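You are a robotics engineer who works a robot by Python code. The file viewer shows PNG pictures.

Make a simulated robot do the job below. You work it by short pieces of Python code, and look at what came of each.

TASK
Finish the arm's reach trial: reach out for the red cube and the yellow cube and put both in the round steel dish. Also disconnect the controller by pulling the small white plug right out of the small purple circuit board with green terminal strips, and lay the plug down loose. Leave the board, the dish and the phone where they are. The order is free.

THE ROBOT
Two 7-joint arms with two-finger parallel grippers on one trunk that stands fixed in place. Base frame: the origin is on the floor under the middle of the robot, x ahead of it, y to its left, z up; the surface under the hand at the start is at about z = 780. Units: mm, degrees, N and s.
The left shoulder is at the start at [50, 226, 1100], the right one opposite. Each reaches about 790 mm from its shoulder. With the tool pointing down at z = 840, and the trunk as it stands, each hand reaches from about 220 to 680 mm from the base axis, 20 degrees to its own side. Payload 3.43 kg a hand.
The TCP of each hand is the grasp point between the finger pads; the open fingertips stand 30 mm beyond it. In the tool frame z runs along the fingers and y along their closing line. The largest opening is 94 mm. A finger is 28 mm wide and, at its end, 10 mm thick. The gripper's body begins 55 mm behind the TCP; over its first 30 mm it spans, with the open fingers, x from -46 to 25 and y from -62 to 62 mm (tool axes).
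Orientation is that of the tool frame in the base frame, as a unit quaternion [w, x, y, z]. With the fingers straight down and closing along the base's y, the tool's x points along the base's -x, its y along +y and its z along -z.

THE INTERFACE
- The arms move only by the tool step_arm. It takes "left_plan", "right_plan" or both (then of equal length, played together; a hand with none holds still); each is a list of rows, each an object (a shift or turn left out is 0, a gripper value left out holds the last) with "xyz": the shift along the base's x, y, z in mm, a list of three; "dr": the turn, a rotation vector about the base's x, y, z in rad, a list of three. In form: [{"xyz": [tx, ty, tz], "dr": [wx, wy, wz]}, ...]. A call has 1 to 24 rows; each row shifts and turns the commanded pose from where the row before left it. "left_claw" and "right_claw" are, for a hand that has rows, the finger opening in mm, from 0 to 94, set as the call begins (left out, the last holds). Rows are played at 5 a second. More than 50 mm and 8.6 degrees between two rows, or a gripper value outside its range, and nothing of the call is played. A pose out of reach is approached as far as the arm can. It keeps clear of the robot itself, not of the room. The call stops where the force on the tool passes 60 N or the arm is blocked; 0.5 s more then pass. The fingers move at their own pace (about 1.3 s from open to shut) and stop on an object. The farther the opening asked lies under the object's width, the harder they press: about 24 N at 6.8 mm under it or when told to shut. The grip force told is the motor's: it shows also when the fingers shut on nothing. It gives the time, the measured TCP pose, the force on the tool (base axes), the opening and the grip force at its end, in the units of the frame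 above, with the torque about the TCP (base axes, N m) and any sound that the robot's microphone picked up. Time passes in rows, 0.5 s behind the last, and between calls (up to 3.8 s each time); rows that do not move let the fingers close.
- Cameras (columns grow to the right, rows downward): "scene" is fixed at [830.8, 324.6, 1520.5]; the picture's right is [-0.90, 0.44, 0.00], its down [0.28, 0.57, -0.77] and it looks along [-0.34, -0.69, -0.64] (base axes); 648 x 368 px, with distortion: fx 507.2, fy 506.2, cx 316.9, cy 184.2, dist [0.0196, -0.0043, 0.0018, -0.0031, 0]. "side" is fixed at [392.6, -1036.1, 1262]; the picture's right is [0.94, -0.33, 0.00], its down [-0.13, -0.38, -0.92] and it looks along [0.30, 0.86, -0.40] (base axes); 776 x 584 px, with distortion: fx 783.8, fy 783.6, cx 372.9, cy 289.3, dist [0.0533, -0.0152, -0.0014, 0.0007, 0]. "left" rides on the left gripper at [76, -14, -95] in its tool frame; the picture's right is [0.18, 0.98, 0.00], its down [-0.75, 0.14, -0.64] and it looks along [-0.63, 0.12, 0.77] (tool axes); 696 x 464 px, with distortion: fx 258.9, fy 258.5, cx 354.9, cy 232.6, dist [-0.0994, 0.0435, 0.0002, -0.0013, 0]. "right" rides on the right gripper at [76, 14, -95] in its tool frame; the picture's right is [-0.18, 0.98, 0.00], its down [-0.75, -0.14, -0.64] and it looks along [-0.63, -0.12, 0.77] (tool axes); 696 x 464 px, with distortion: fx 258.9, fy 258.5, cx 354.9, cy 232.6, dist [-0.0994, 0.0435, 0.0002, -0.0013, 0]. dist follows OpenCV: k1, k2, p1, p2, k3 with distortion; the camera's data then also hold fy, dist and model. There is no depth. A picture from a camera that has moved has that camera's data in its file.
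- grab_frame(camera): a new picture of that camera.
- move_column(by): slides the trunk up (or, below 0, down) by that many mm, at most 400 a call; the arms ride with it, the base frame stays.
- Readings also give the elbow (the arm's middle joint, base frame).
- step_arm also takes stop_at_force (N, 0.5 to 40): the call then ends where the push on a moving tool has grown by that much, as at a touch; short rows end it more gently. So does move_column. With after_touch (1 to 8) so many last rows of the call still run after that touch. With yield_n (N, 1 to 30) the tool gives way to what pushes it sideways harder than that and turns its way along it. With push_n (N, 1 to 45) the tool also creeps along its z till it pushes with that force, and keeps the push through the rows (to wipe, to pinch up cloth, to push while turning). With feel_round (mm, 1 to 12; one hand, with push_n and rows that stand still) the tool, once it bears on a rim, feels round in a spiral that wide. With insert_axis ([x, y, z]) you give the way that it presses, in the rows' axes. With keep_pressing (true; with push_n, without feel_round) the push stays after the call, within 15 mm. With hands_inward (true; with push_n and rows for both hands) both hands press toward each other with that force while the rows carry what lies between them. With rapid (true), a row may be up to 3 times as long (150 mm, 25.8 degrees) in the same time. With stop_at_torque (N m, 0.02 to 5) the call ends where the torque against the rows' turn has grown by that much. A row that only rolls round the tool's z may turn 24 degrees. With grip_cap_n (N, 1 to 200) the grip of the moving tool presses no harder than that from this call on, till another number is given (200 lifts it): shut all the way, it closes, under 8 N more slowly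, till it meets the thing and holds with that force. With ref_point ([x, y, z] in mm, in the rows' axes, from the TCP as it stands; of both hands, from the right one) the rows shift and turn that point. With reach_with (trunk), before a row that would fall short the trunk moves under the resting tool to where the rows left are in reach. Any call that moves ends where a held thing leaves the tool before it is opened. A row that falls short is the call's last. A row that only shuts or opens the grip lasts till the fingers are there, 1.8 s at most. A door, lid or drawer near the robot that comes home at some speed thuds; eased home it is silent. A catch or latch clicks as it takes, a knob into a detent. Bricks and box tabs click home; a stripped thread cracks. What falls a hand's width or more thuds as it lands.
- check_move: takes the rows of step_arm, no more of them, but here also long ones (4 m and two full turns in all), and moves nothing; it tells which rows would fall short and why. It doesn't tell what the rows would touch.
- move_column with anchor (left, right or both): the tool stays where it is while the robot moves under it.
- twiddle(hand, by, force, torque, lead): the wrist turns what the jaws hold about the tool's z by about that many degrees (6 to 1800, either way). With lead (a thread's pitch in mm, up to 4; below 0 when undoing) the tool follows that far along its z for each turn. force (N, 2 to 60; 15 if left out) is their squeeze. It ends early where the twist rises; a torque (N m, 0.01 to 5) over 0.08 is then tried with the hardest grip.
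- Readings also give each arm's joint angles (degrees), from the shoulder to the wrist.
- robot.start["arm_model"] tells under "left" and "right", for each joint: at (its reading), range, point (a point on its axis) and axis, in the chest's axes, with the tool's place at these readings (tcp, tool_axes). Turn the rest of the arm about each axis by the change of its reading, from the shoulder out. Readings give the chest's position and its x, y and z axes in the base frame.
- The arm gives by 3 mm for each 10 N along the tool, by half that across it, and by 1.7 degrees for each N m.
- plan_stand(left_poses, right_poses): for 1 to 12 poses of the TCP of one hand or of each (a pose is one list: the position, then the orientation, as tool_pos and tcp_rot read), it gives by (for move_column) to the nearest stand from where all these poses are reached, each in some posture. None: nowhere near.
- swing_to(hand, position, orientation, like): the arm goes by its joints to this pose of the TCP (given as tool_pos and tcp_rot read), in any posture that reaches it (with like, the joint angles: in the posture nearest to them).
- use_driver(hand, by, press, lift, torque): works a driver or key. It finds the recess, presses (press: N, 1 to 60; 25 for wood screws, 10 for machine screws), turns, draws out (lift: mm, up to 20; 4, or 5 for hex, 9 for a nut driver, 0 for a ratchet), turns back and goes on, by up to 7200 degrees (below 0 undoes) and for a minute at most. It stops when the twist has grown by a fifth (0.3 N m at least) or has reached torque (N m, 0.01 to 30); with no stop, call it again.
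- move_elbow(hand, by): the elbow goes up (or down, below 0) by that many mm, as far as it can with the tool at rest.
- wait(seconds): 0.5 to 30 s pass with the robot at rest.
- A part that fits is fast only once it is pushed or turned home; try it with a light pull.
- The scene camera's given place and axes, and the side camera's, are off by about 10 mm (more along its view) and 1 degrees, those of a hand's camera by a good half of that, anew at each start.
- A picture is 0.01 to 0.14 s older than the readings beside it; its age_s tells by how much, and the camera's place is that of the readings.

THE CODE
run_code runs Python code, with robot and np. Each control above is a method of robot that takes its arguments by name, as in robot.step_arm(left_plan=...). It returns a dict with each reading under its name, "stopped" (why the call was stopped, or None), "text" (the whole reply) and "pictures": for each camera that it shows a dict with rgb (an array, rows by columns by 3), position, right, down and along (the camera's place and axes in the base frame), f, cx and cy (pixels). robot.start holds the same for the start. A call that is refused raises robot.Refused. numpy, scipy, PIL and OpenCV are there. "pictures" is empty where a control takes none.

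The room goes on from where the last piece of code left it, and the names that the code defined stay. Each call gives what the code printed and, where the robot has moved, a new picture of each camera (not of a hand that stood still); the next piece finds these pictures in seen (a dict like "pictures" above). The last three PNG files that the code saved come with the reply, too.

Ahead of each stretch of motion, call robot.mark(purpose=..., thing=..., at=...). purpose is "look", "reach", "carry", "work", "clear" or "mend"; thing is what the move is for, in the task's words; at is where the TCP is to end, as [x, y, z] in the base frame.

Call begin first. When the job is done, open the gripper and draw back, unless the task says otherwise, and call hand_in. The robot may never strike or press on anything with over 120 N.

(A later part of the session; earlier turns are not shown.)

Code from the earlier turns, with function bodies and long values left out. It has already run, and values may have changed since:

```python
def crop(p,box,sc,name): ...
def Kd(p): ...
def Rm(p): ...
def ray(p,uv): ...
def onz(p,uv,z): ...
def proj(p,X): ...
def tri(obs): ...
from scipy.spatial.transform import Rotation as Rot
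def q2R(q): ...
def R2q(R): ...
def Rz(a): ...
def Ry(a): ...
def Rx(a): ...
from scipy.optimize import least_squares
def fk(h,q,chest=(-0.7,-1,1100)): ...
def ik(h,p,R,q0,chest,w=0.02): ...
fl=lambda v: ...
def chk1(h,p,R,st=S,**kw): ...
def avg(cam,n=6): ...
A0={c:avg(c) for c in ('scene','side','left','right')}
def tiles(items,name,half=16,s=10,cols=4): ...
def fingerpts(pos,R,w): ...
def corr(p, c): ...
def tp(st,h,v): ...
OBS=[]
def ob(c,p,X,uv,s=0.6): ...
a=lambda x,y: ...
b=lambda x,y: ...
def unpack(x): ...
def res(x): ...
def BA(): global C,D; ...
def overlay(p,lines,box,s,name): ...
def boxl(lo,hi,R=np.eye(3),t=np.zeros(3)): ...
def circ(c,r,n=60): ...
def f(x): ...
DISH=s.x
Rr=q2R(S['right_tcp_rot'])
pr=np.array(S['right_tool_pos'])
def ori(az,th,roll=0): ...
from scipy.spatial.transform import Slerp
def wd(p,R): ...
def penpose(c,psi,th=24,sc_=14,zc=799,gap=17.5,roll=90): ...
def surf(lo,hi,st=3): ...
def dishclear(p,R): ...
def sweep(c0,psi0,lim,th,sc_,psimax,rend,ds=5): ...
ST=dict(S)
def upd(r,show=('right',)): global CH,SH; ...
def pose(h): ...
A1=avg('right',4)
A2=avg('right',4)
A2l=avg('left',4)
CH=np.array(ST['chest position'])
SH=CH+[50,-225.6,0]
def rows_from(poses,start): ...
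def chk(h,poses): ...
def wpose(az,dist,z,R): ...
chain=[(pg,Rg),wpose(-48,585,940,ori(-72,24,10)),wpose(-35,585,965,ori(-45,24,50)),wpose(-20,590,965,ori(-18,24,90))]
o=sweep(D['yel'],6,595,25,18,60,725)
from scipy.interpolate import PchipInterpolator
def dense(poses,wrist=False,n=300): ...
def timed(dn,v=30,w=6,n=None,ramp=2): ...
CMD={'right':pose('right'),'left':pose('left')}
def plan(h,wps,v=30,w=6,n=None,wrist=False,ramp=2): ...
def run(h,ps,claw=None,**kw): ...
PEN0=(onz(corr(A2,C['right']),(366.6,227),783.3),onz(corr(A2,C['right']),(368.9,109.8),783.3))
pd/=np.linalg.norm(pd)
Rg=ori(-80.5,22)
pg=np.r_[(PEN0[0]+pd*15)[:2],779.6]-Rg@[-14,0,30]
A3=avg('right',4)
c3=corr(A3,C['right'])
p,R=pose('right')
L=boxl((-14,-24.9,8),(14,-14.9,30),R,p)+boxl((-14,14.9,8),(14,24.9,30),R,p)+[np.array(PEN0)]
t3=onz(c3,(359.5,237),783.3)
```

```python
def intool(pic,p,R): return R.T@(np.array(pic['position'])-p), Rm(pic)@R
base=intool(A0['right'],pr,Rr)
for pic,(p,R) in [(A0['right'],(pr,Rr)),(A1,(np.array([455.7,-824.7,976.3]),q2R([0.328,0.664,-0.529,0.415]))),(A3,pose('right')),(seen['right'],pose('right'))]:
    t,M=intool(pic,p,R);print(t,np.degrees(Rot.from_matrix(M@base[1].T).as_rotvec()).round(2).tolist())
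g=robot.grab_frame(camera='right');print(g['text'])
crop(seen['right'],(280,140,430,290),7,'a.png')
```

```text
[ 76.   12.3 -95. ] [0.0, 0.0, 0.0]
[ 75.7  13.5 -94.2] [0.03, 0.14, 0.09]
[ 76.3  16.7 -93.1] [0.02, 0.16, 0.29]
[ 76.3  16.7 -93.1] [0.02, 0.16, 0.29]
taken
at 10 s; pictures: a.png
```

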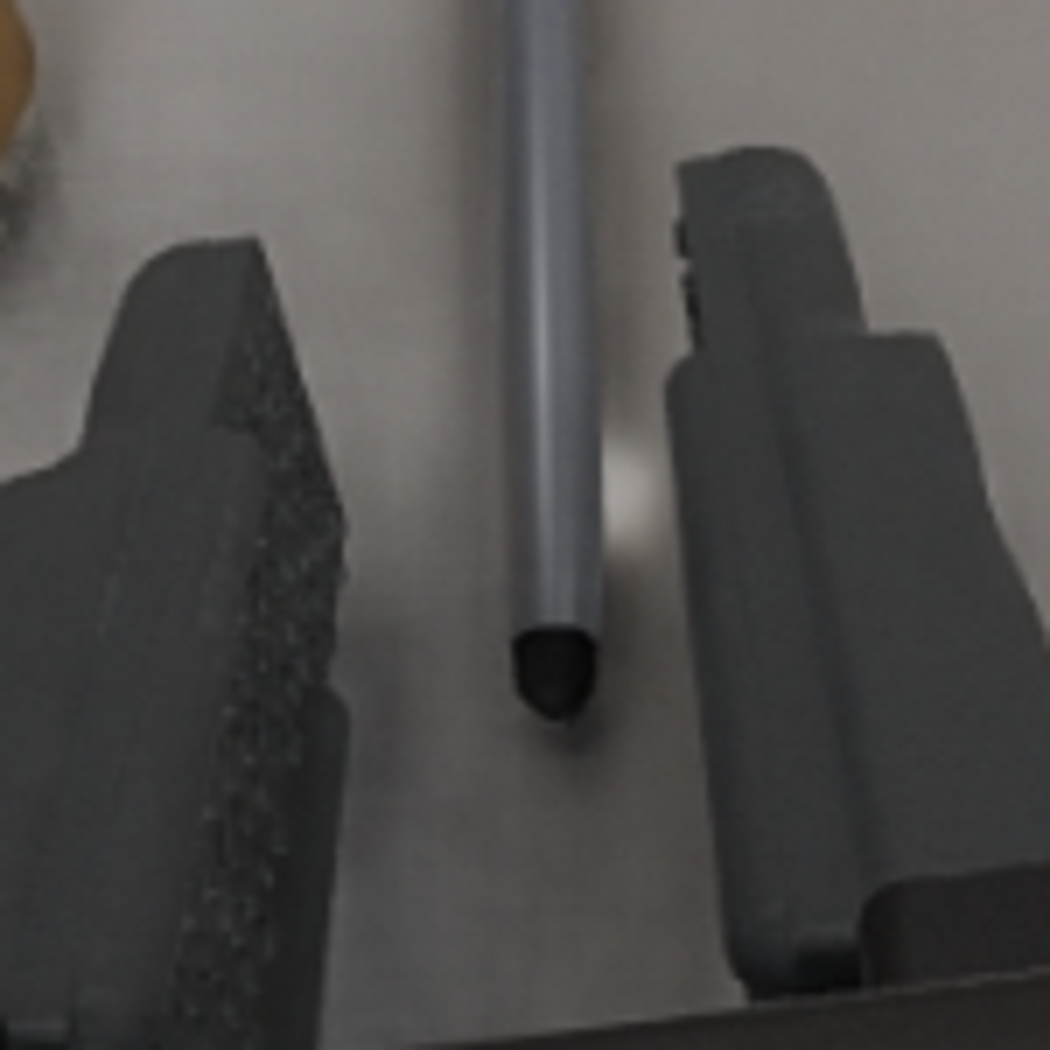

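```python
def nominal(h):
    s=1 if h=='right' else -1
    pos=np.array([76,14.*s,-95]);rgt=np.array([-14.*s,76,0]);rgt/=np.linalg.norm(rgt)
    e=-np.array([76,14.*s,0]);e/=np.linalg.norm(e);al=e*np.sin(np.radians(39.9))+np.array([0,0,np.cos(np.radians(39.9))])
    p={k:v for k,v in A0[h].items() if k!='rgb'};p.update(position=pos,right=rgt,along=al,down=np.cross(al,rgt));return p
NOM={h:nominal(h) for h in ('left','right')}
OBS[:]=[o for o in OBS if not (o[0] in('left','right') and isinstance(o[2],np.ndarray))]
for h,v,uv in [('right',(14,-48,30),(259.9,183.6)),('right',(14,48,30),(439.4,152.8)),('right',(-14,-48,30),(278,222.7)),('right',(-14,48,30),(438.6,199)),('right',(14,-15.9,30),(316.3,173.4)),('right',(-14,-15.9,30),(329.3,214.6)),('right',(14,15.9,30),(376.3,162.9)),('left',(14,-48,30),(262.3,142.1)),('left',(14,48,30),(447.1,175.5)),('left',(-14,48,30),(429.5,215)),('left',(-14,-48,30),(264,190))]:
    ob(h,NOM[h],np.array(v,float),uv,1.0)
BA()
MT={h:corr(NOM[h],C[h]) for h in NOM}
def camat(h,pic,p,R):
    m=MT[h];q=dict(pic);q.update(position=p+R@m['position'],right=R@m['right'],down=R@m['down'],along=R@m['along']);return q
def tool_from_pic(h,pic):
    R=Rm(pic).T@Rm(NOM[h]);return np.array(pic['position'])-R@NOM[h]['position'],R
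def best(h,pic):
    p1,R1=pose(h);p2,R2=tool_from_pic(h,pic);return (p1+p2)/2,Rot.from_matrix([R1,R2]).mean().as_matrix()
print(pose('right')[0],tool_from_pic('right',A3)[0],pg+[0,0,7],fk('right',ST['right_joint angles'],ST['chest position'])[0])
p,R=best('right',A3);c3=camat('right',A3,p,R)
t3=onz(c3,(358.9,237),783.3);e3=onz(c3,(356.3,101),783.3);k=p+R@[-14,0,30];print(t3,e3,k,np.linalg.norm(t3-e3))
d=(e3-t3)/np.linalg.norm(e3-t3);print('along',(k-t3)@d,'lateral',np.cross(d,k-t3)[2],np.degrees(np.arctan2(d[1],d[0])))
```

```text
scene [-3.2  9.5  9.7] [0.3, -0.28, -0.59]
side [ 4.2 -1.  -5.7] [0.15, 0.4, -0.53]
left [-0.5  4.8  6.9] [0.59, -0.47, 0.3]
right [1.6 2.7 3.5] [-0.23, -0.22, 0.14]
mNL [522.5 -50.5 782.5]
mNR [ 523.6 -649.3  782.5]
mFR [ 972.6 -648.5  782.5]
mFL [971.5 -49.7 782.5]
s1 [ 413.5 -146.6  780. ]
s2 [ 415.9 -746.7  780. ]
red [ 875.7 -511.6  -11.5]
yel [ 881.7 -427.7  -59.2]
cs 27.511486781587017
mz 782.5307155347729
WL [449.  598.8   0.1]
dish [ 619.9 -457.8  795.8]
tip [ 459.7 -854.5  782.9]
end [ 472.  -971.7  785.7]
plug [ 576.6 -116.   801.7]
rms 0.5062381744063087 [('side', 'mNL', [0.4, 1.8]), ('right', 'mNL', [-2.0, -0.0])]
[ 458.1 -846.6  810.4] [ 456.3 -848.6  809.9] [ 456.3 -847.5  810.8] [ 457.9 -847.4  810.2]
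[ 457.8 -854.6  783.3] [ 470.7 -978.2  783.3] [ 460.8 -870.   786. ] 124.18706184303412
along 15.56539157262926 lateral 1.295561750268052 -84.03512766914761
at 10 s; pictures: none, as the robot has not moved
```

```python
rows=[{'xyz':[-0.65,-0.1,-1.5]}]*2+[{'xyz':[0,0,-0.7]}]*9
r=upd(robot.step_arm(right_plan=rows,stop_at_force=3))
print(tp(ST,'right',(-14,0,30)),tp(ST,'right',(-46,0,-60)))
p,R=best('right',r['pictures']['right']) if r['pictures'] else pose('right');print(p,p+R@[-14,0,30],R[:,1].round(3).tolist())
```

```text
STOPPED stopped in row 10 (right hand): the force on the tool changed by as much as was asked; the commanded pose now lies on the row's line, as far along as the tool got
right t 12.9 [454.7, -846.9, 804.2] az -80.6 pitch 21.8 F [-0.3, -0.5, 0.9] T [-0.04, -0.03, 0.03] w 29.8 0.3 q [74.6, 60.5, -87.3, 23.4, -152.9, 42.2, 82.2] elbow [207.5, -480.4, 931.0] chest [-0.0, -0.6, 972.2]
[ 458.3 -869.3  780.1] [ 442.6 -775.1  783.7]
[ 454.7 -846.9  804.2] [ 458.3 -869.3  780.1] [-0.986, -0.165, 0.005]
at 13 s; pictures: scene, right, side
```

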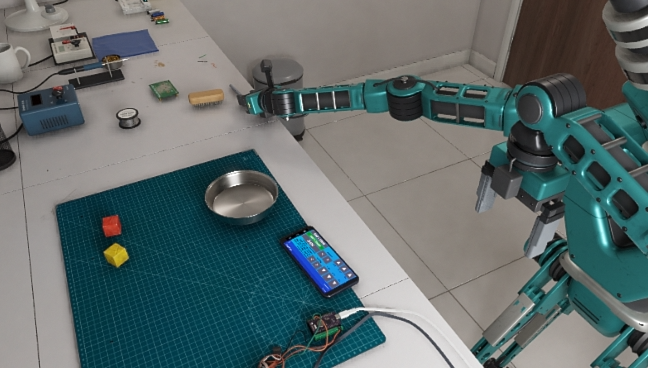

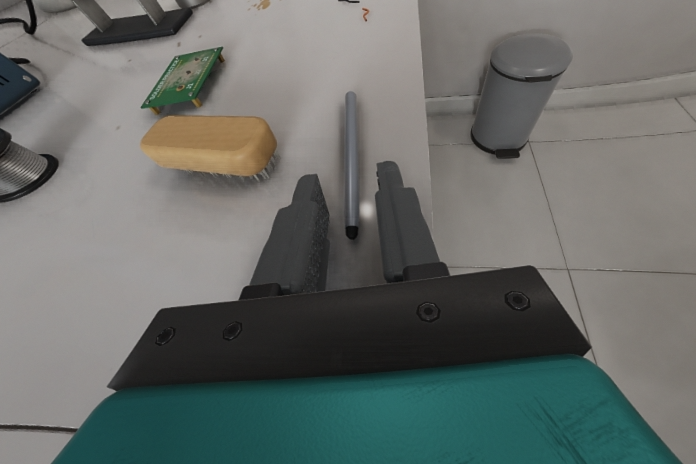

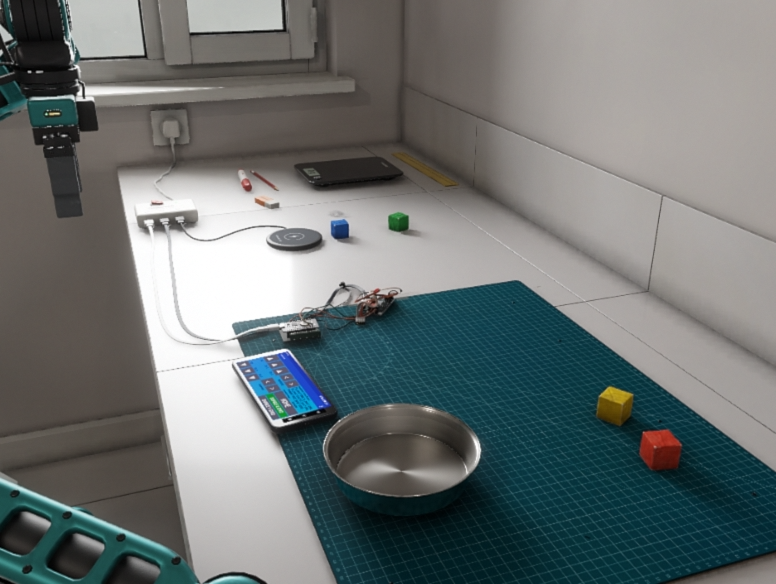

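```python
p,R=best('right',seen['right']);c4=camat('right',seen['right'],p,R);k=p+R@[-14,0,30]
t4=onz(c4,(351.5,234),k[2]+4.2);e4=onz(c4,(350.5,95),k[2]+4.2);d=(e4-t4)/np.linalg.norm(e4-t4)
al=(k-t4)@d;la=np.cross(d,k-t4)[2];print(p,t4,e4,np.linalg.norm(e4-t4),al,la)
sh=d*np.clip(15.5-al,-3,3)-np.array([-d[1],d[0],0])*np.clip(la,-1.5,1.5)+[0,0,0.3];print(sh)
r=upd(robot.step_arm(right_plan=[{'xyz':fl(sh)}]+[{'xyz':[0,0,0]}]*4,right_claw=0))
GR=pose('right')
A5=avg('right',4);crop(A5,(280,70,430,290),5,'a.png')
```

```text
[ 455.1 -847.5  803.9] [ 458.6 -852.8  784. ] [ 472.2 -976.1  784. ] 124.02147110359597 16.994852464469066 -1.802419146297477
[1.3 1.7 0.3]
right t 14.0 [458.1, -845.4, 804.8] az -80.6 pitch 21.8 F [0.7, -1.7, -0.3] T [0.02, 0.0, 0.0] w 7.6 24.4 q [74.7, 60.3, -87.3, 23.3, -152.9, 42.3, 82.2] elbow [211.7, -482.4, 927.9] chest [-0.0, -0.6, 972.2]
at 14 s; pictures: scene, right, side, a.png
```

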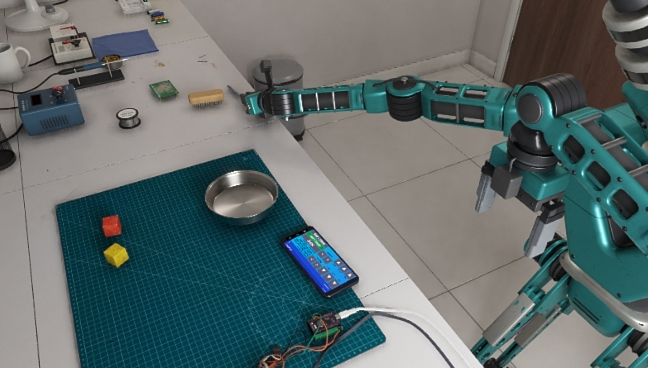

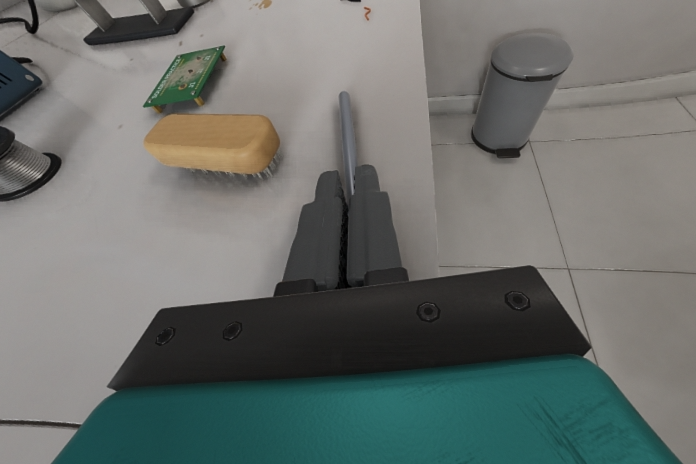

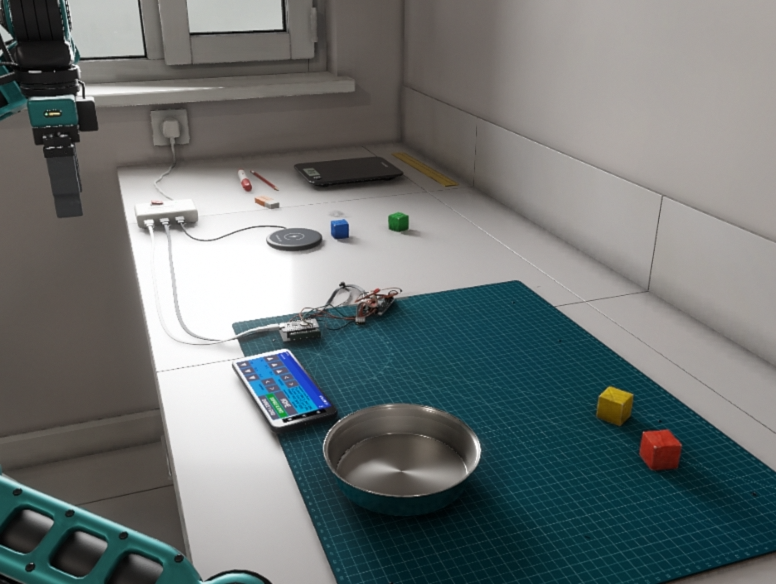

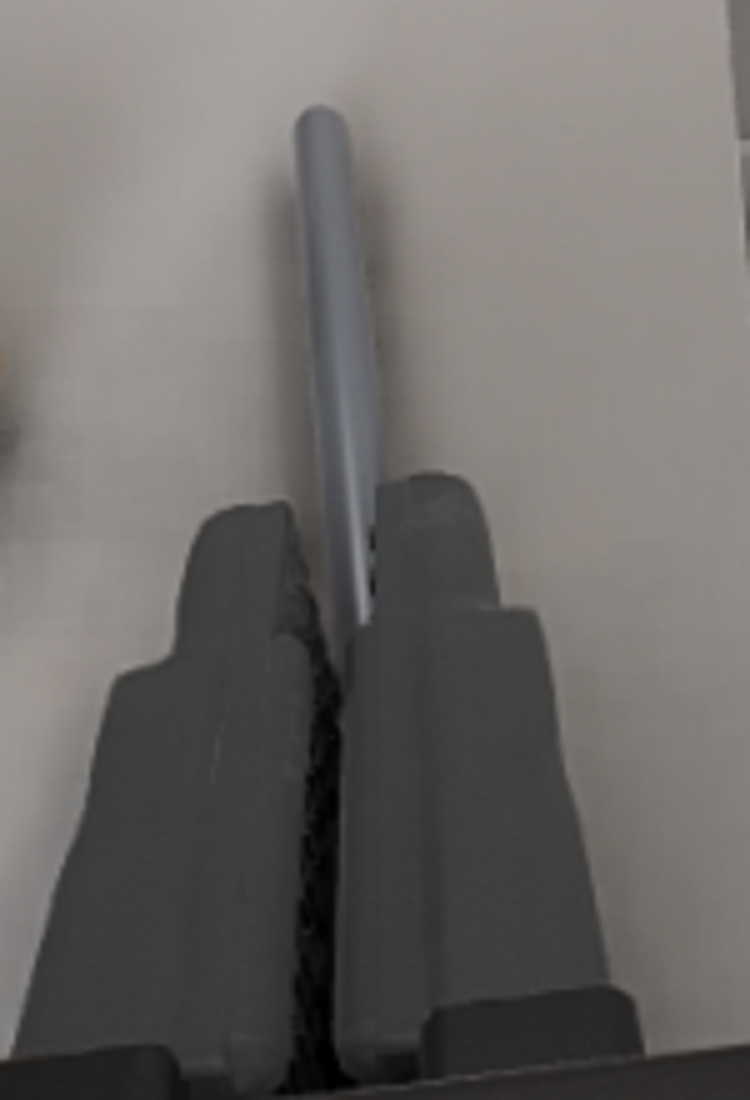

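```python
GR=(np.array([456.8,-845.8,804.4]),pose('right')[1])
robot.mark(purpose='carry',thing='grey stylus, to behind the yellow cube',at=[786,-462,846])
p,R=pose('right')
r=run('right',plan('right',[(p+[0,0,55],R)],v=10))
A6=avg('right',4);crop(A6,(280,70,430,290),5,'a.png')
```

```text
right t 15.9 [455.4, -846.2, 859.4] az -80.7 pitch 21.8 F [0.0, -0.5, 0.9] T [0.01, -0.05, 0.0] w 7.6 23.8 q [82.0, 64.6, -86.3, 30.5, -153.5, 48.1, 75.7] elbow [199.1, -491.0, 952.1] chest [-0.0, -0.6, 972.2]
  err [-2.7 -0.8 -0.4] [ 0.1  0.1 -0. ] wd 585.4
at 16 s; pictures: scene, right, side, a.png
```

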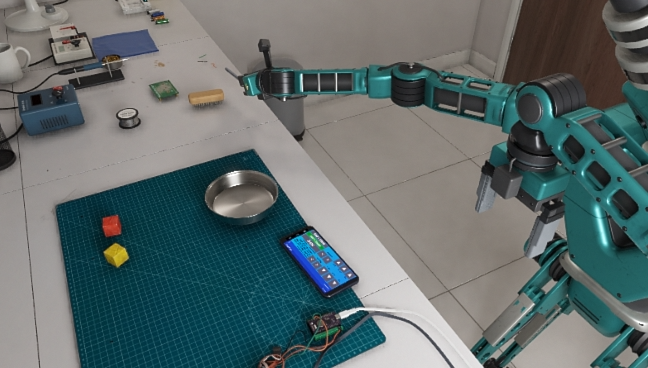

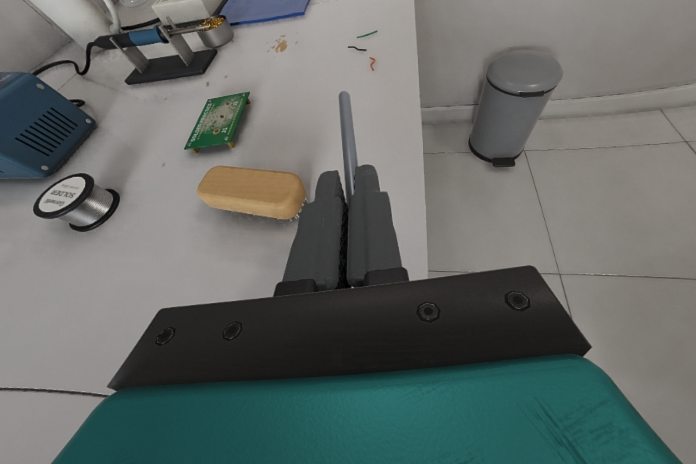

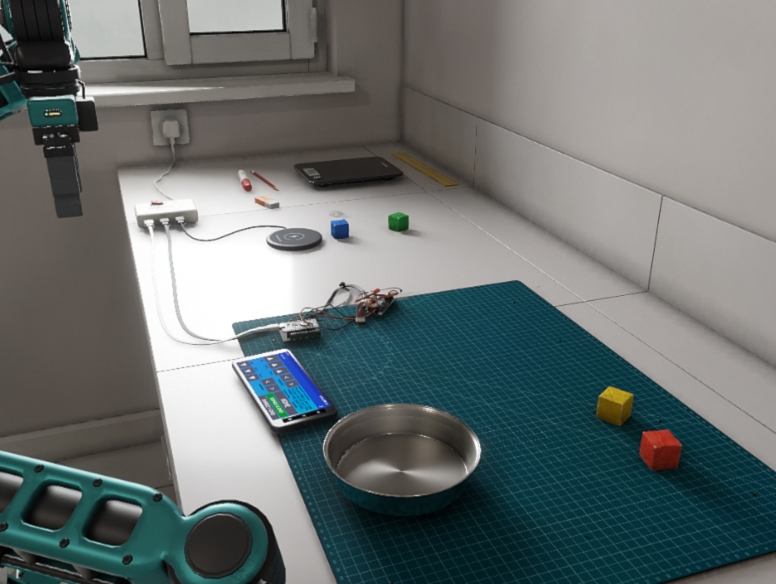

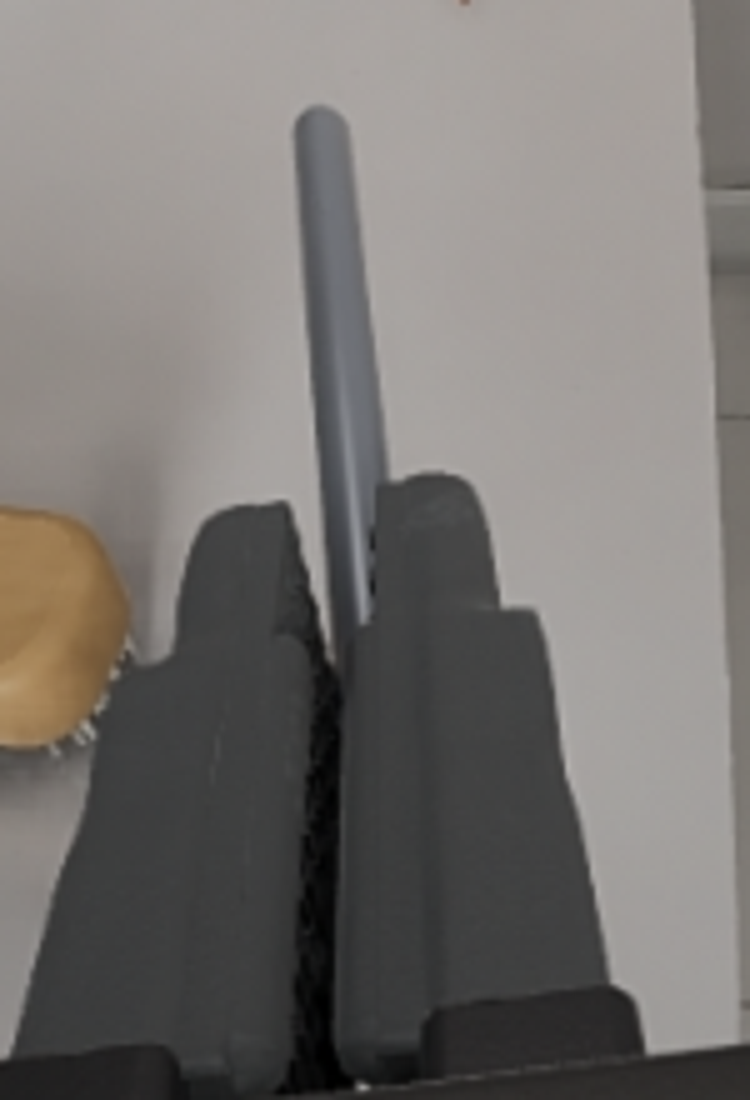

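```python
thg=np.radians(21.8);PD=np.array([np.sin(thg),0,np.cos(thg)]);nn=np.array([np.cos(thg),0,-np.sin(thg)]);G=np.array([-10.0,0,30])
o_,v_=ray(MT['right'],(343.6,91.2));PT=o_+v_*((G-o_)@nn)/(v_@nn);print(PT,np.linalg.norm(PT-G))
PD=(PT-G)/np.linalg.norm(PT-G)
CMD['right']=(np.array([456.5,-846.0,859.4]),pose('right')[1]);CMD['left']=pose('left')
def plan(h,wps,v=30,w=6,n=None,wrist=False,ramp=2): return timed(dense([CMD[h]]+list(wps),wrist),v,w,n,ramp)
def chk(h,poses): return robot.check_move(**{h+'_plan':rows_from(poses,CMD[h])})['text']
def after(h,r,goal):
    p,R=pose(h)
    print('  err',p-goal[0],np.degrees(Rot.from_matrix(R@goal[1].T).as_rotvec()),'wd',round(wd(p,R),1))
    if r['stopped'] or np.linalg.norm(p-goal[0])>5: CMD[h]=(p,R);print(r['text'][-300:])
    else: CMD[h]=(0.75*goal[0]+0.25*p,Rot.from_matrix([goal[1],R]).mean([.75,.25]).as_matrix())
    for l in r['text'].split('\n'):
        if 'sound' in l or 'heard' in l or 'short' in l: print(l)
def run(h,ps,claw=None,**kw):
    a={h+'_plan':rows_from(ps,CMD[h])}
    if claw is not None: a[h+'_claw']=claw
    r=upd(robot.step_arm(**a,**kw),(h,));after(h,r,ps[-1]);return r
pe,Re=penpose(D['yel'],3,25,22,gap=38);print(pe,wd(pe,Re),dishclear(pe,Re))
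hov=(pe+[0,0,28],Re)
ps=plan('right',[wpose(-39,586,975,ori(-58,24,30)),wpose(-28,590,980,ori(-35,25,66)),hov],v=30,w=6.5,wrist=True)
print(len(ps),[(round((p+R@PT)[2]),round(dishclear(p,R))) for p,R in ps])
t=chk('right',ps);print(t)
if 'every row' in t: r=run('right',ps)
```

```text
[ 32.   -1.2 135.1] 113.15302294103518
[ 778.5 -451.   848.3] 592.3043094358383 10.11414773574358
23 [(841, 194), (845, 188), (850, 180), (855, 172), (858, 166), (861, 159), (864, 148), (867, 134), (870, 122), (872, 112), (872, 104), (871, 96), (869, 89), (865, 82), (861, 74), (855, 65), (848, 56), (842, 50), (836, 46), (830, 42), (824, 39), (820, 36), (818, 36)]
every row is in reach
right t 20.9 [778.6, -449.3, 875.8] az -20.8 pitch 25.1 F [-0.2, 0.2, 0.1] T [-0.01, -0.04, 0.01] w 7.6 24.1 q [88.8, 29.2, -91.8, 27.0, -124.7, 29.3, -48.9] elbow [327.9, -355.6, 966.1] chest [-0.0, -0.5, 972.2]
  err [ 0.1  1.7 -0.5] [ 0.3 -0.  -0. ] wd 590.6
at 21 s; pictures: scene, right, side
```

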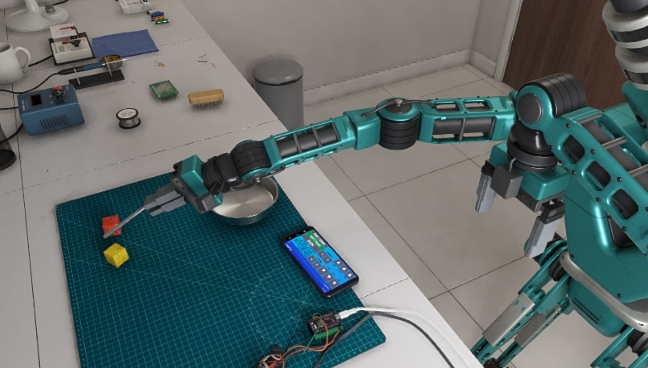

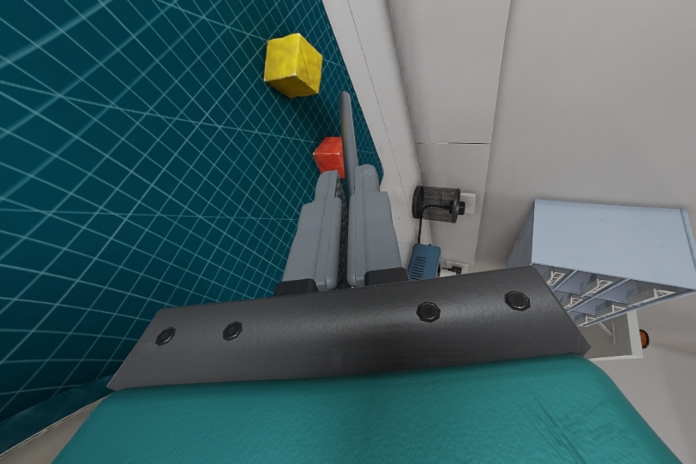

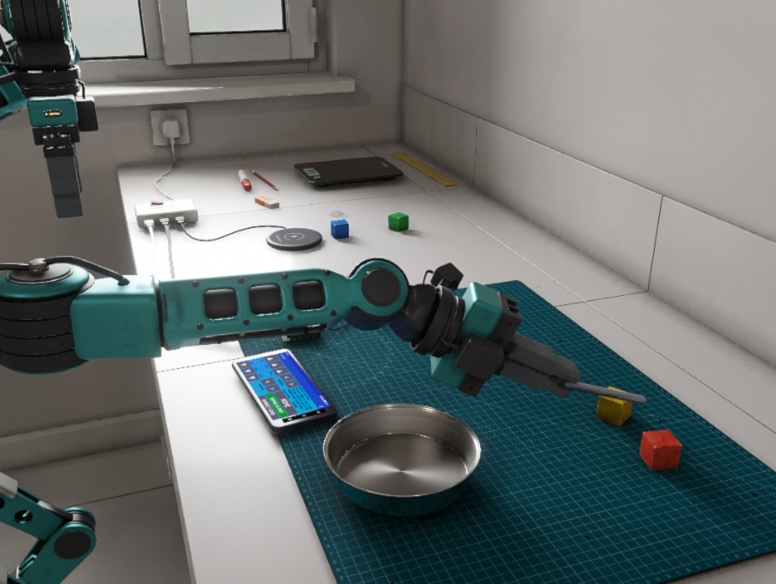

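```python
def cubel(u,s=None,z=None):
    s=s or D['cs'];return boxl((-s/2,-s/2,0),(s/2,s/2,s),Rz(u[2]),np.array([u[0],u[1],D['mz'] if z is None else z]))
def views(n=3):
    return corr(avg('scene',n),C['scene']),corr(avg('side',n),C['side']),camat('right',avg('right',n),*CMD['right'])
vs,vd,vr=views();p,R=CMD['right']
L=cubel(D['red'])+cubel(D['yel'])+[np.array([p+R@G,p+R@PT])]
overlay(vs,L,(85,185,175,275),10,'a.png');overlay(vd,L,(550,360,700,480),7,'b.png');overlay(vr,L,(240,20,400,200),6,'c.png')
print(p+R@PT)
```

```text
[ 903.9 -464.1  818. ]
at 21 s; pictures: a.png, b.png, c.png
```

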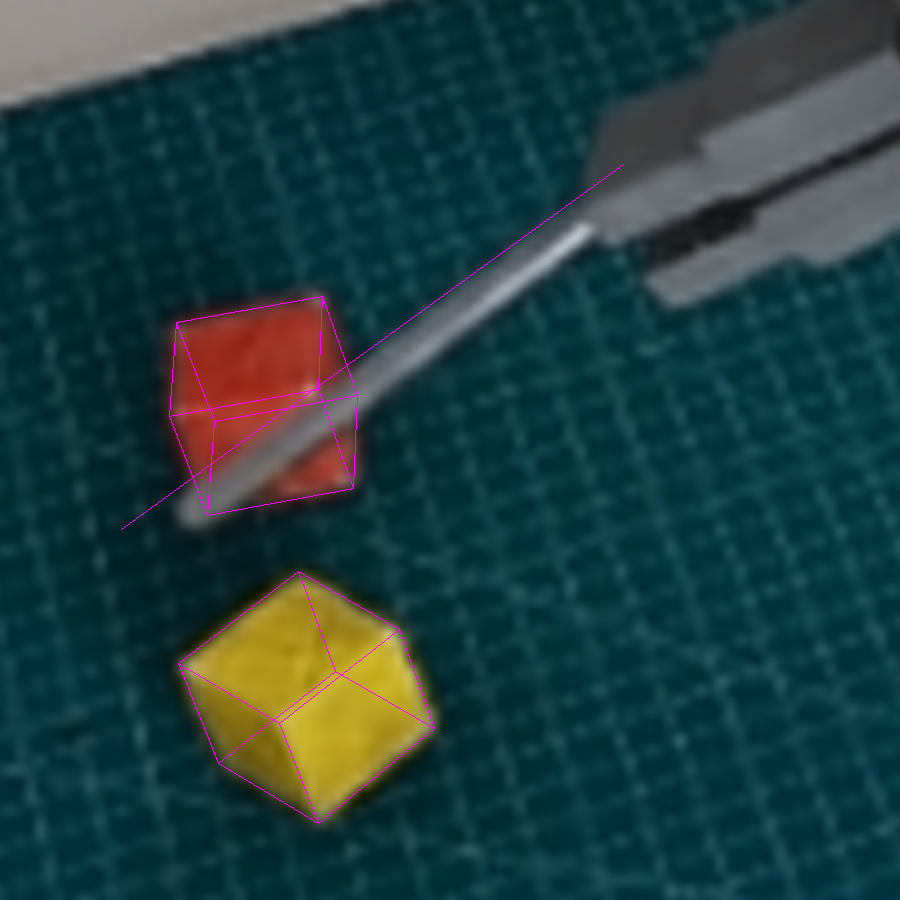

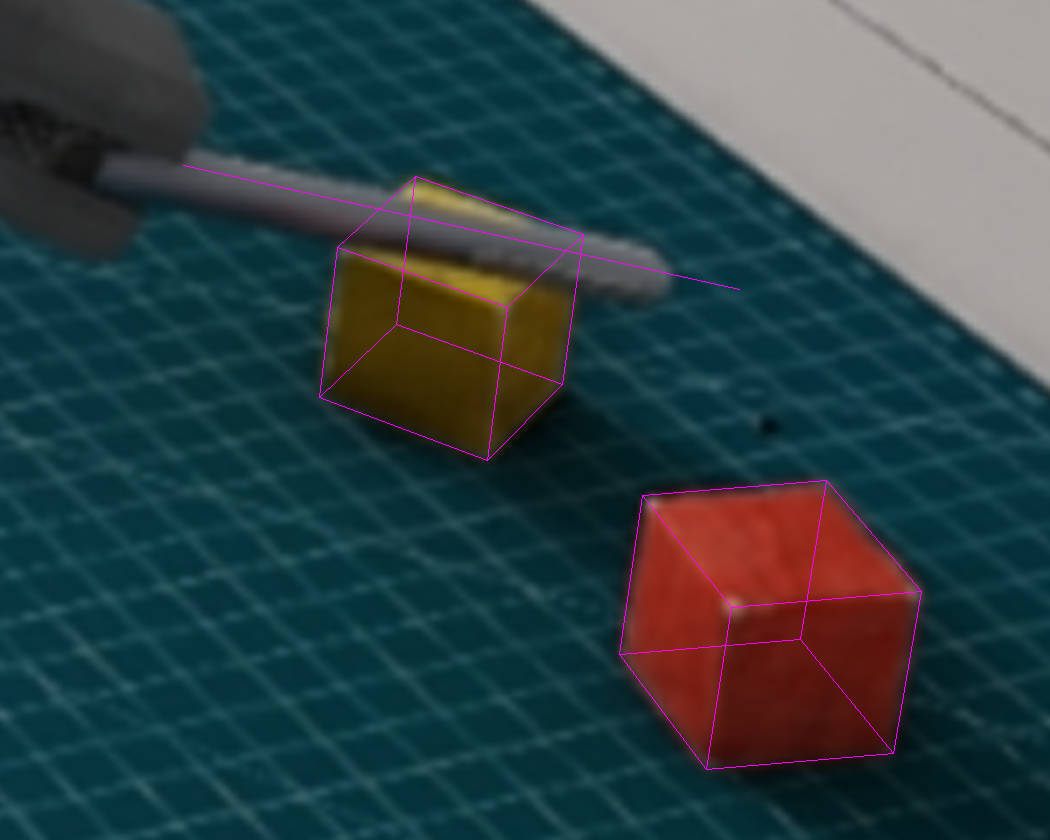

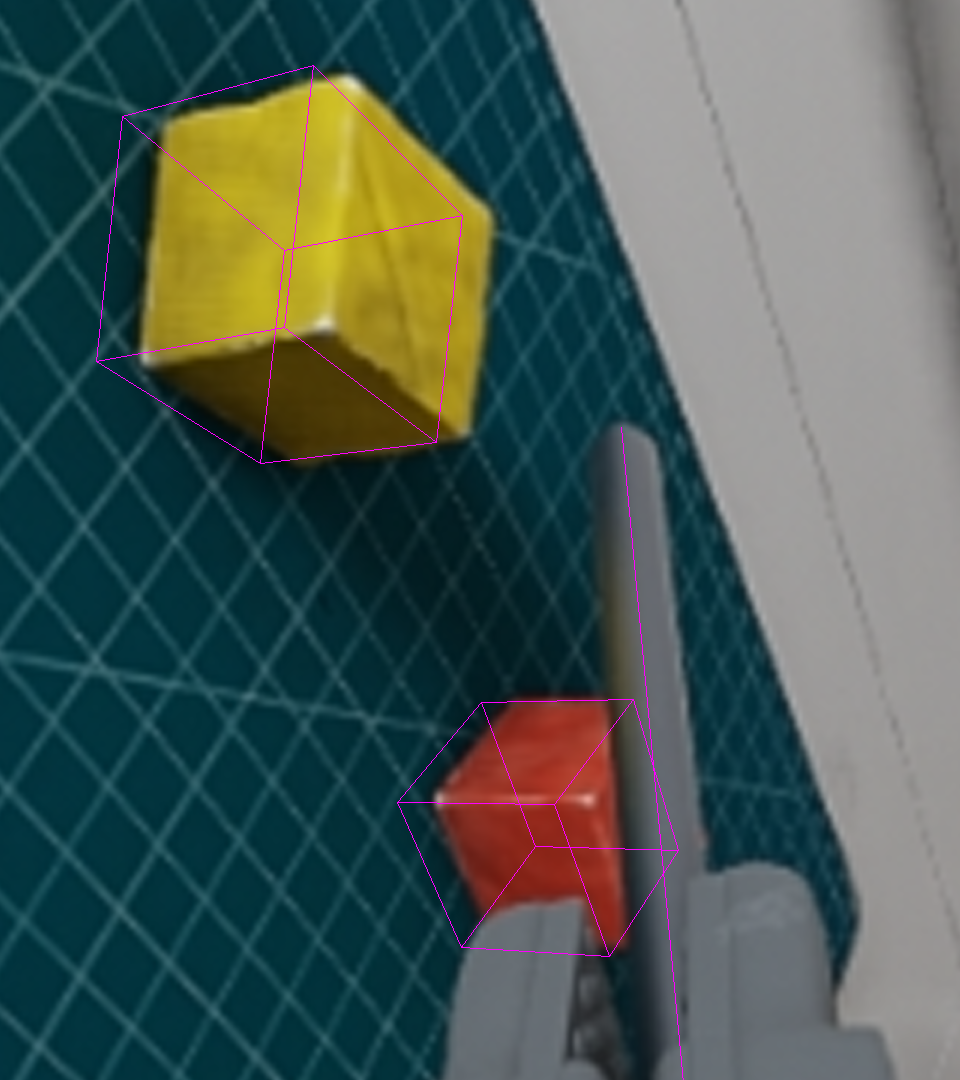

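```python
cc=lambda x,y:(240+x/6,20+y/6)
def cpt(u,k): return np.array([u[0],u[1],D['mz']])+Rz(u[2])@np.array([k[0]/2,k[1]/2,k[2]])*D['cs']
import itertools
KS=list(itertools.product((-1,1),(-1,1),(0,1)))
def match(v,u,pred): return KS[int(np.argmin([np.linalg.norm(proj(v,cpt(u,k))[0]-pred) for k in KS]))]
hobs=[]
for n,pred,o_ in [('yel',(122,116),(162,118)),('yel',(314,66),(355,68)),('yel',(462,215),(497,215)),('yel',(437,442),(471,440)),('yel',(261,463),(298,466)),('yel',(97,361),(138,363)),('yel',(284,327),(327,328)),('red',(397,802),(433,800)),('red',(481,702),(516,698)),('red',(555,804),(593,801))]:
    hobs.append((n,match(vr,D[n],cc(*pred)),cc(*o_)))
p,R=CMD['right']
def f(x):
    d=x[:3];R2=Rot.from_rotvec(x[3:6]/1000).as_matrix()@R;T=x[6:9];v=camat('right',vr,p+d,R2);r=[]
    for n,k,uv in hobs: r+=list((proj(v,cpt(D[n],k))[0]-uv)/.8)
    r+=list((proj(vs,p+d+R2@T)[0]-(85+18.0,185+52.2))/.5)+list((proj(vd,p+d+R2@T)[0]-(550+672/7,360+280/7))/.5)+list((proj(MT['right'],T)[0]-(343.6,91.5))/.7)
    return np.r_[r,x[3:6]/6,(T-PT)/3]
s=least_squares(f,np.r_[np.zeros(6),PT]);print(s.x,s.fun)
d=s.x[:3];R2=Rot.from_rotvec(s.x[3:6]/1000).as_matrix()@R;T=s.x[6:]
L=[np.array([p+d+R2@G,p+d+R2@T])]+boxl((-14,-13.8,8),(14,-3.8,30),R2,p+d)+boxl((-14,3.8,8),(14,13.8,30),R2,p+d)+boxl((-25,-45,-105),(25,45,-73),R2,p+d)+boxl((-46,-18,-95),(-25,18,-60),R2,p+d)
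overlay(vs,L,(95,140,235,250),8,'a.png');overlay(vd,L,(410,260,660,420),5,'b.png')
```

```text
[ -3.5   2.3  -2.8   6.7  -1.7  -3.9  32.5  -0.6 128.4] [ 0.4  0.5 -0.   0.1  0.2  0.1  0.5 -0.  -0.  -0.7  0.3 -0.2  0.1 -0.1
 -0.5 -0.4 -0.9  0.2 -1.  -0.6 -1.4  1.3 -0.5  0.1  0.3  0.7  1.1 -0.3
 -0.6  0.2  0.2 -2.2]
at 21 s; pictures: a.png, b.png
```

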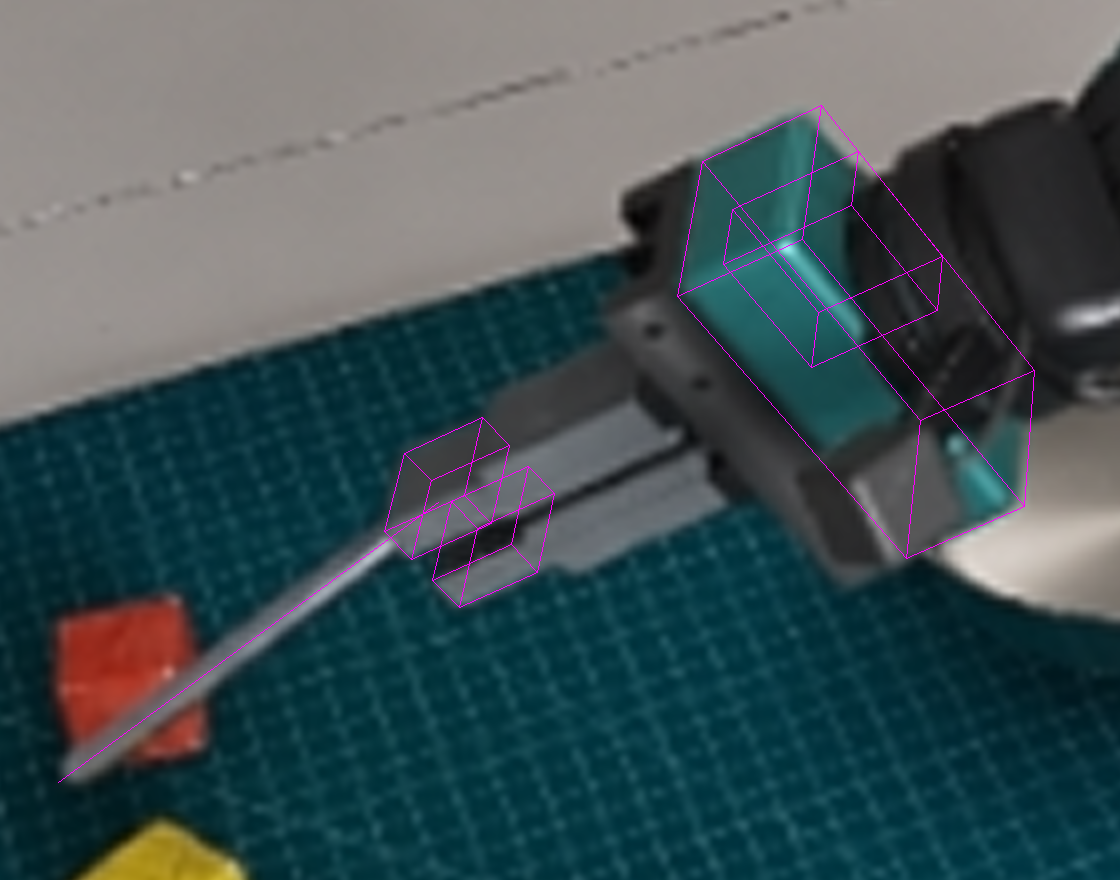

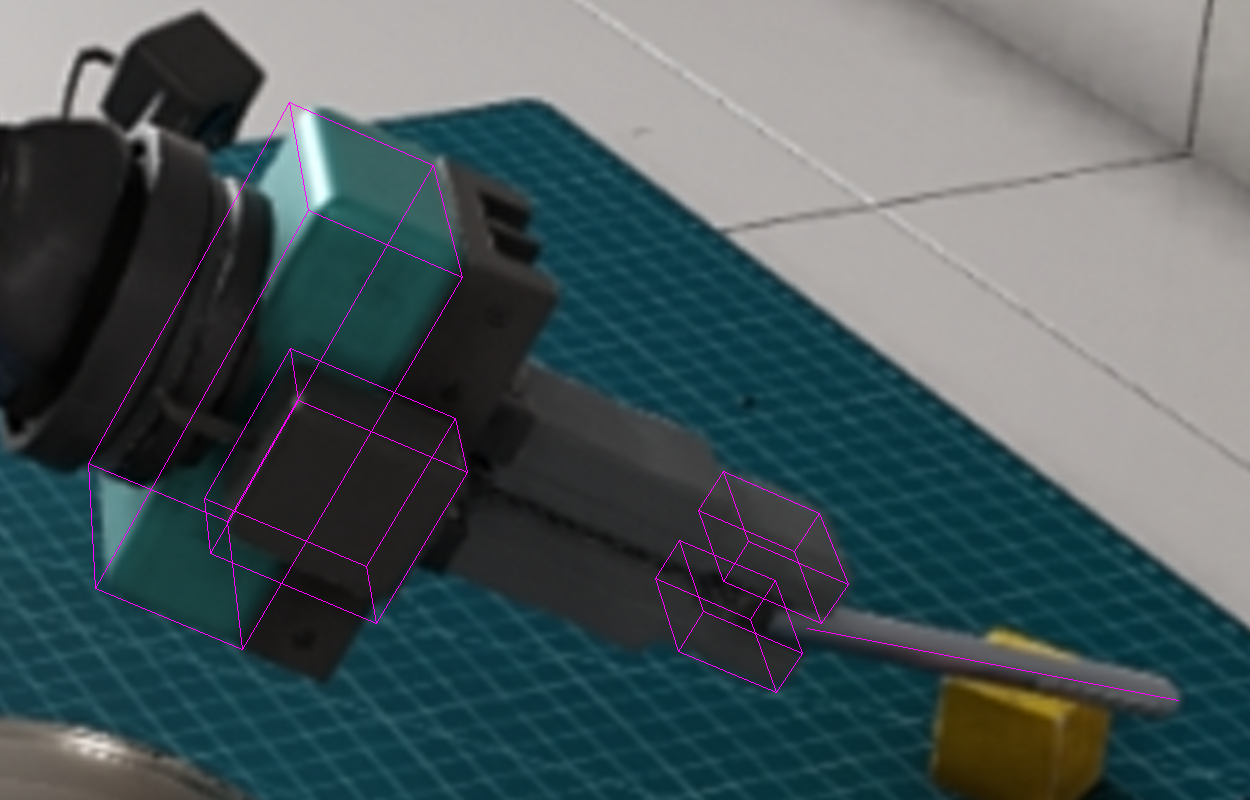

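```python
OFF=-d.copy()   # robot coordinates = camera-model coordinates + OFF
PT=np.array([32.3,-0.6,127.8]);G=np.array([-9.5,0,30]);PD=(PT-G)/np.linalg.norm(PT-G)
DISH0=DISH.copy();DISH=DISH0+np.r_[OFF,0];MZr=D['mz']+OFF[2]
RED=D['red']+[OFF[0],OFF[1],0];YEL=D['yel']+[OFF[0],OFF[1],0];print(RED,YEL,MZr)
for roll in (80,90,100):
  for th in (22,23,24):
    print(roll,th,[(psi,round(wd(*penpose(RED,psi,th,9,MZr+18,18,roll)),1),round(dishclear(*penpose(RED,psi,th,9,MZr+18,18,roll)),1)) for psi in (-11,-7,-4)])
def sweep(c0,psi0,lim,th,sc_,zc,psimax,rend,ds=4,rate=0.45):
    c=np.array(c0[:2],float);psi=psi0;out=[(c.copy(),psi)]
    while np.hypot(*(c-SH[:2]))>rend and len(out)<120:
        c=c+ds*np.array([-np.sin(np.radians(psi)),np.cos(np.radians(psi))])
        for k in range(int(ds*rate/.05)):
            if psi+.05<=psimax and wd(*penpose(c,psi+.05,th,sc_,zc,18))<lim: psi+=.05
        out.append((c.copy(),psi))
    return out
psi=3;u=np.array([np.cos(np.radians(psi)),np.sin(np.radians(psi))])
Y0=YEL[:2]+u*6.5
oy=sweep(Y0,psi,596,26.5,15,MZr+14,35,722)
PY=[penpose(c,ps_,26.5,15,MZr+14,18) for c,ps_ in oy]
for (c,ps_),q in list(zip(oy,PY))[::5]+[(oy[-1],PY[-1])]: print(c,round(ps_,1),q[0],round(wd(*q),1),round(dishclear(*q),1),(q[0]+q[1]@PT))
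st=penpose(Y0,psi,26.5,15,MZr+14,32);print(st[0],wd(*st),dishclear(*st))
```

```text
[ 879.1 -513.9  -11.5] [ 885.2 -430.   -59.2] 785.346931304334
80 22 [(-11, np.float64(598.3), np.float64(-6.2)), (-7, np.float64(595.9), np.float64(-7.3)), (-4, np.float64(595.5), np.float64(-6.2))]
80 23 [(-11, np.float64(599.9), np.float64(-3.0)), (-7, np.float64(597.5), np.float64(-4.1)), (-4, np.float64(597.0), np.float64(-3.0))]
80 24 [(-11, np.float64(601.6), np.float64(0.3)), (-7, np.float64(599.2), np.float64(0.3)), (-4, np.float64(598.7), np.float64(0.3))]
90 22 [(-11, np.float64(600.6), np.float64(0.8)), (-7, np.float64(597.9), np.float64(0.9)), (-4, np.float64(597.1), np.float64(1.9))]
90 23 [(-11, np.float64(602.4), np.float64(3.9)), (-7, np.float64(599.6), np.float64(4.0)), (-4, np.float64(598.8), np.float64(5.0))]
90 24 [(-11, np.float64(604.2), np.float64(7.1)), (-7, np.float64(601.4), np.float64(7.1)), (-4, np.float64(600.6), np.float64(7.8))]
100 22 [(-11, np.float64(602.5), np.float64(9.5)), (-7, np.float64(599.6), np.float64(9.0)), (-4, np.float64(598.8), np.float64(8.3))]
100 23 [(-11, np.float64(604.4), np.float64(12.5)), (-7, np.float64(601.5), np.float64(12.1)), (-4, np.float64(600.6), np.float64(11.6))]
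100 24 [(-11, np.float64(606.5), np.float64(15.6)), (-7, np.float64(603.5), np.float64(15.2)), (-4, np.float64(602.5), np.float64(14.7))]
[ 891.7 -429.7] 3 [ 788.5 -432.9  850.7] 599.6 17.8 [ 906.2 -446.9  793.1]
[ 890.5 -409.7] 6.6 [ 787.7 -419.4  850.7] 594.3 19.3 [ 906.1 -426.   793.1]
[ 887. -390.] 15.6 [ 787.  -415.7  850.7] 592.7 16.8 [ 905.  -403.7  793.1]
[ 880.4 -371.2] 24.6 [ 785.6 -412.2  850.7] 595.6 15.9 [ 900.3 -381.9  793.1]
[ 871.3 -353.4] 30.9 [ 781.6 -404.5  850.7] 596.0 15.2 [ 892.2 -361.8  793.1]
[ 860.3 -336.7] 35.0 [ 774.5 -394.   850.7] 591.2 14.0 [ 881.8 -343.6  793.1]
[ 848.9 -320.3] 35.0 [ 763.  -377.6  850.7] 575.1 12.6 [ 870.4 -327.2  793.1]
[ 837.4 -303.9] 35.0 [ 751.6 -361.2  850.7] 559.3 13.6 [ 858.9 -310.8  793.1]
[ 826.  -287.5] 35.0 [ 740.1 -344.8  850.7] 543.7 17.5 [ 847.5 -294.4  793.1]
[ 814.5 -271.1] 35.0 [ 728.7 -328.4  850.7] 528.4 25.3 [ 836.  -278.   793.1]
[ 803.1 -254.7] 35.0 [ 717.2 -312.   850.7] 513.5 37.2 [ 824.6 -261.6  793.1]
[ 791.6 -238.3] 35.0 [ 705.8 -295.6  850.7] 498.9 49.8 [ 813.1 -245.2  793.1]
[ 780.1 -221.9] 35.0 [ 694.3 -279.3  850.7] 484.7 60.6 [ 801.6 -228.8  793.1]
[ 771.  -208.8] 35.0 [ 685.1 -266.1  850.7] 473.7 70.9 [ 792.5 -215.7  793.1]
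[ 789.2 -446.9  850.7] 603.7354421260443 15.655037526215171
at 21 s; pictures: none, as the robot has not moved
```

```python
for rate in (0.2,0.225,0.25,0.275):
    o=sweep(Y0,3,596,25,14,MZr+15,64,722,rate=rate+1e-6);print(rate,o[-1],len(o))
oy=sweep(Y0,3,596,25,14,MZr+15,64,722,rate=0.25001)
st=penpose(Y0,3,24.5,14,MZr+15,31);print(st[0],wd(*st),dishclear(*st))
PY=[penpose(c,ps_,min(26.5,24.5+i*0.15),14,MZr+15-min(1,i*.1),18) for i,(c,ps_) in enumerate(oy)]
print([round(wd(*q)) for q in PY],min(dishclear(*q) for q in PY))
ps=plan('right',[(st[0]+[0,-3,8],st[1]),(st[0]+[0,2,1],st[1])]+PY[0:14:2],v=7)
print(len(ps),[(p+R@PT).round().tolist() for p,R in ps],max(wd(*q) for q in ps))
t=chk('right',ps);print(t)
if 'every row' in t: r=run('right',ps)
```

```text
0.2 (array([ 771.4, -209.2]), 54.99999999999901) 66
0.225 (array([ 770.9, -224.2]), 58.799999999998796) 63
0.25 (array([ 768.5, -236.4]), 62.99999999999856) 61
0.275 (array([ 771.1, -249.5]), 63.9999999999985) 58
[ 786.6 -446.   848.5] 598.5135138410106 10.269426686851173
[595, 594, 593, 592, 592, 591, 590, 590, 589, 588, 588, 587, 587, 586, 585, 584, 584, 583, 582, 581, 581, 580, 579, 579, 578, 577, 577, 576, 576, 575, 575, 574, 574, 574, 573, 573, 573, 572, 572, 572, 572, 572, 571, 571, 571, 571, 571, 571, 571, 571, 571, 571, 571, 572, 572, 572, 572, 573, 573, 573, 573] 12.218059678926139
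12 [[899.0, -462.0, 820.0], [902.0, -463.0, 816.0], [905.0, -463.0, 811.0], [906.0, -463.0, 804.0], [906.0, -461.0, 798.0], [906.0, -455.0, 795.0], [906.0, -448.0, 795.0], [906.0, -436.0, 795.0], [905.0, -422.0, 794.0], [904.0, -409.0, 794.0], [902.0, -401.0, 794.0], [902.0, -396.0, 794.0]] 598.6760727416267
every row is in reach
right t 23.8 [783.8, -409.0, 852.0] az -10.3 pitch 26.1 F [0.4, 0.6, -0.2] T [-0.02, -0.02, -0.01] w 7.6 24.1 q [86.9, 29.8, -93.1, 30.0, -111.3, 23.6, -63.2] elbow [322.4, -360.3, 960.2] chest [0.8, 0.3, 973.0]
  err [ 0.5 -1.8  1.3] [-0.1 -0.2  0.3] wd 587.2
at 24 s; pictures: scene, right, side
```

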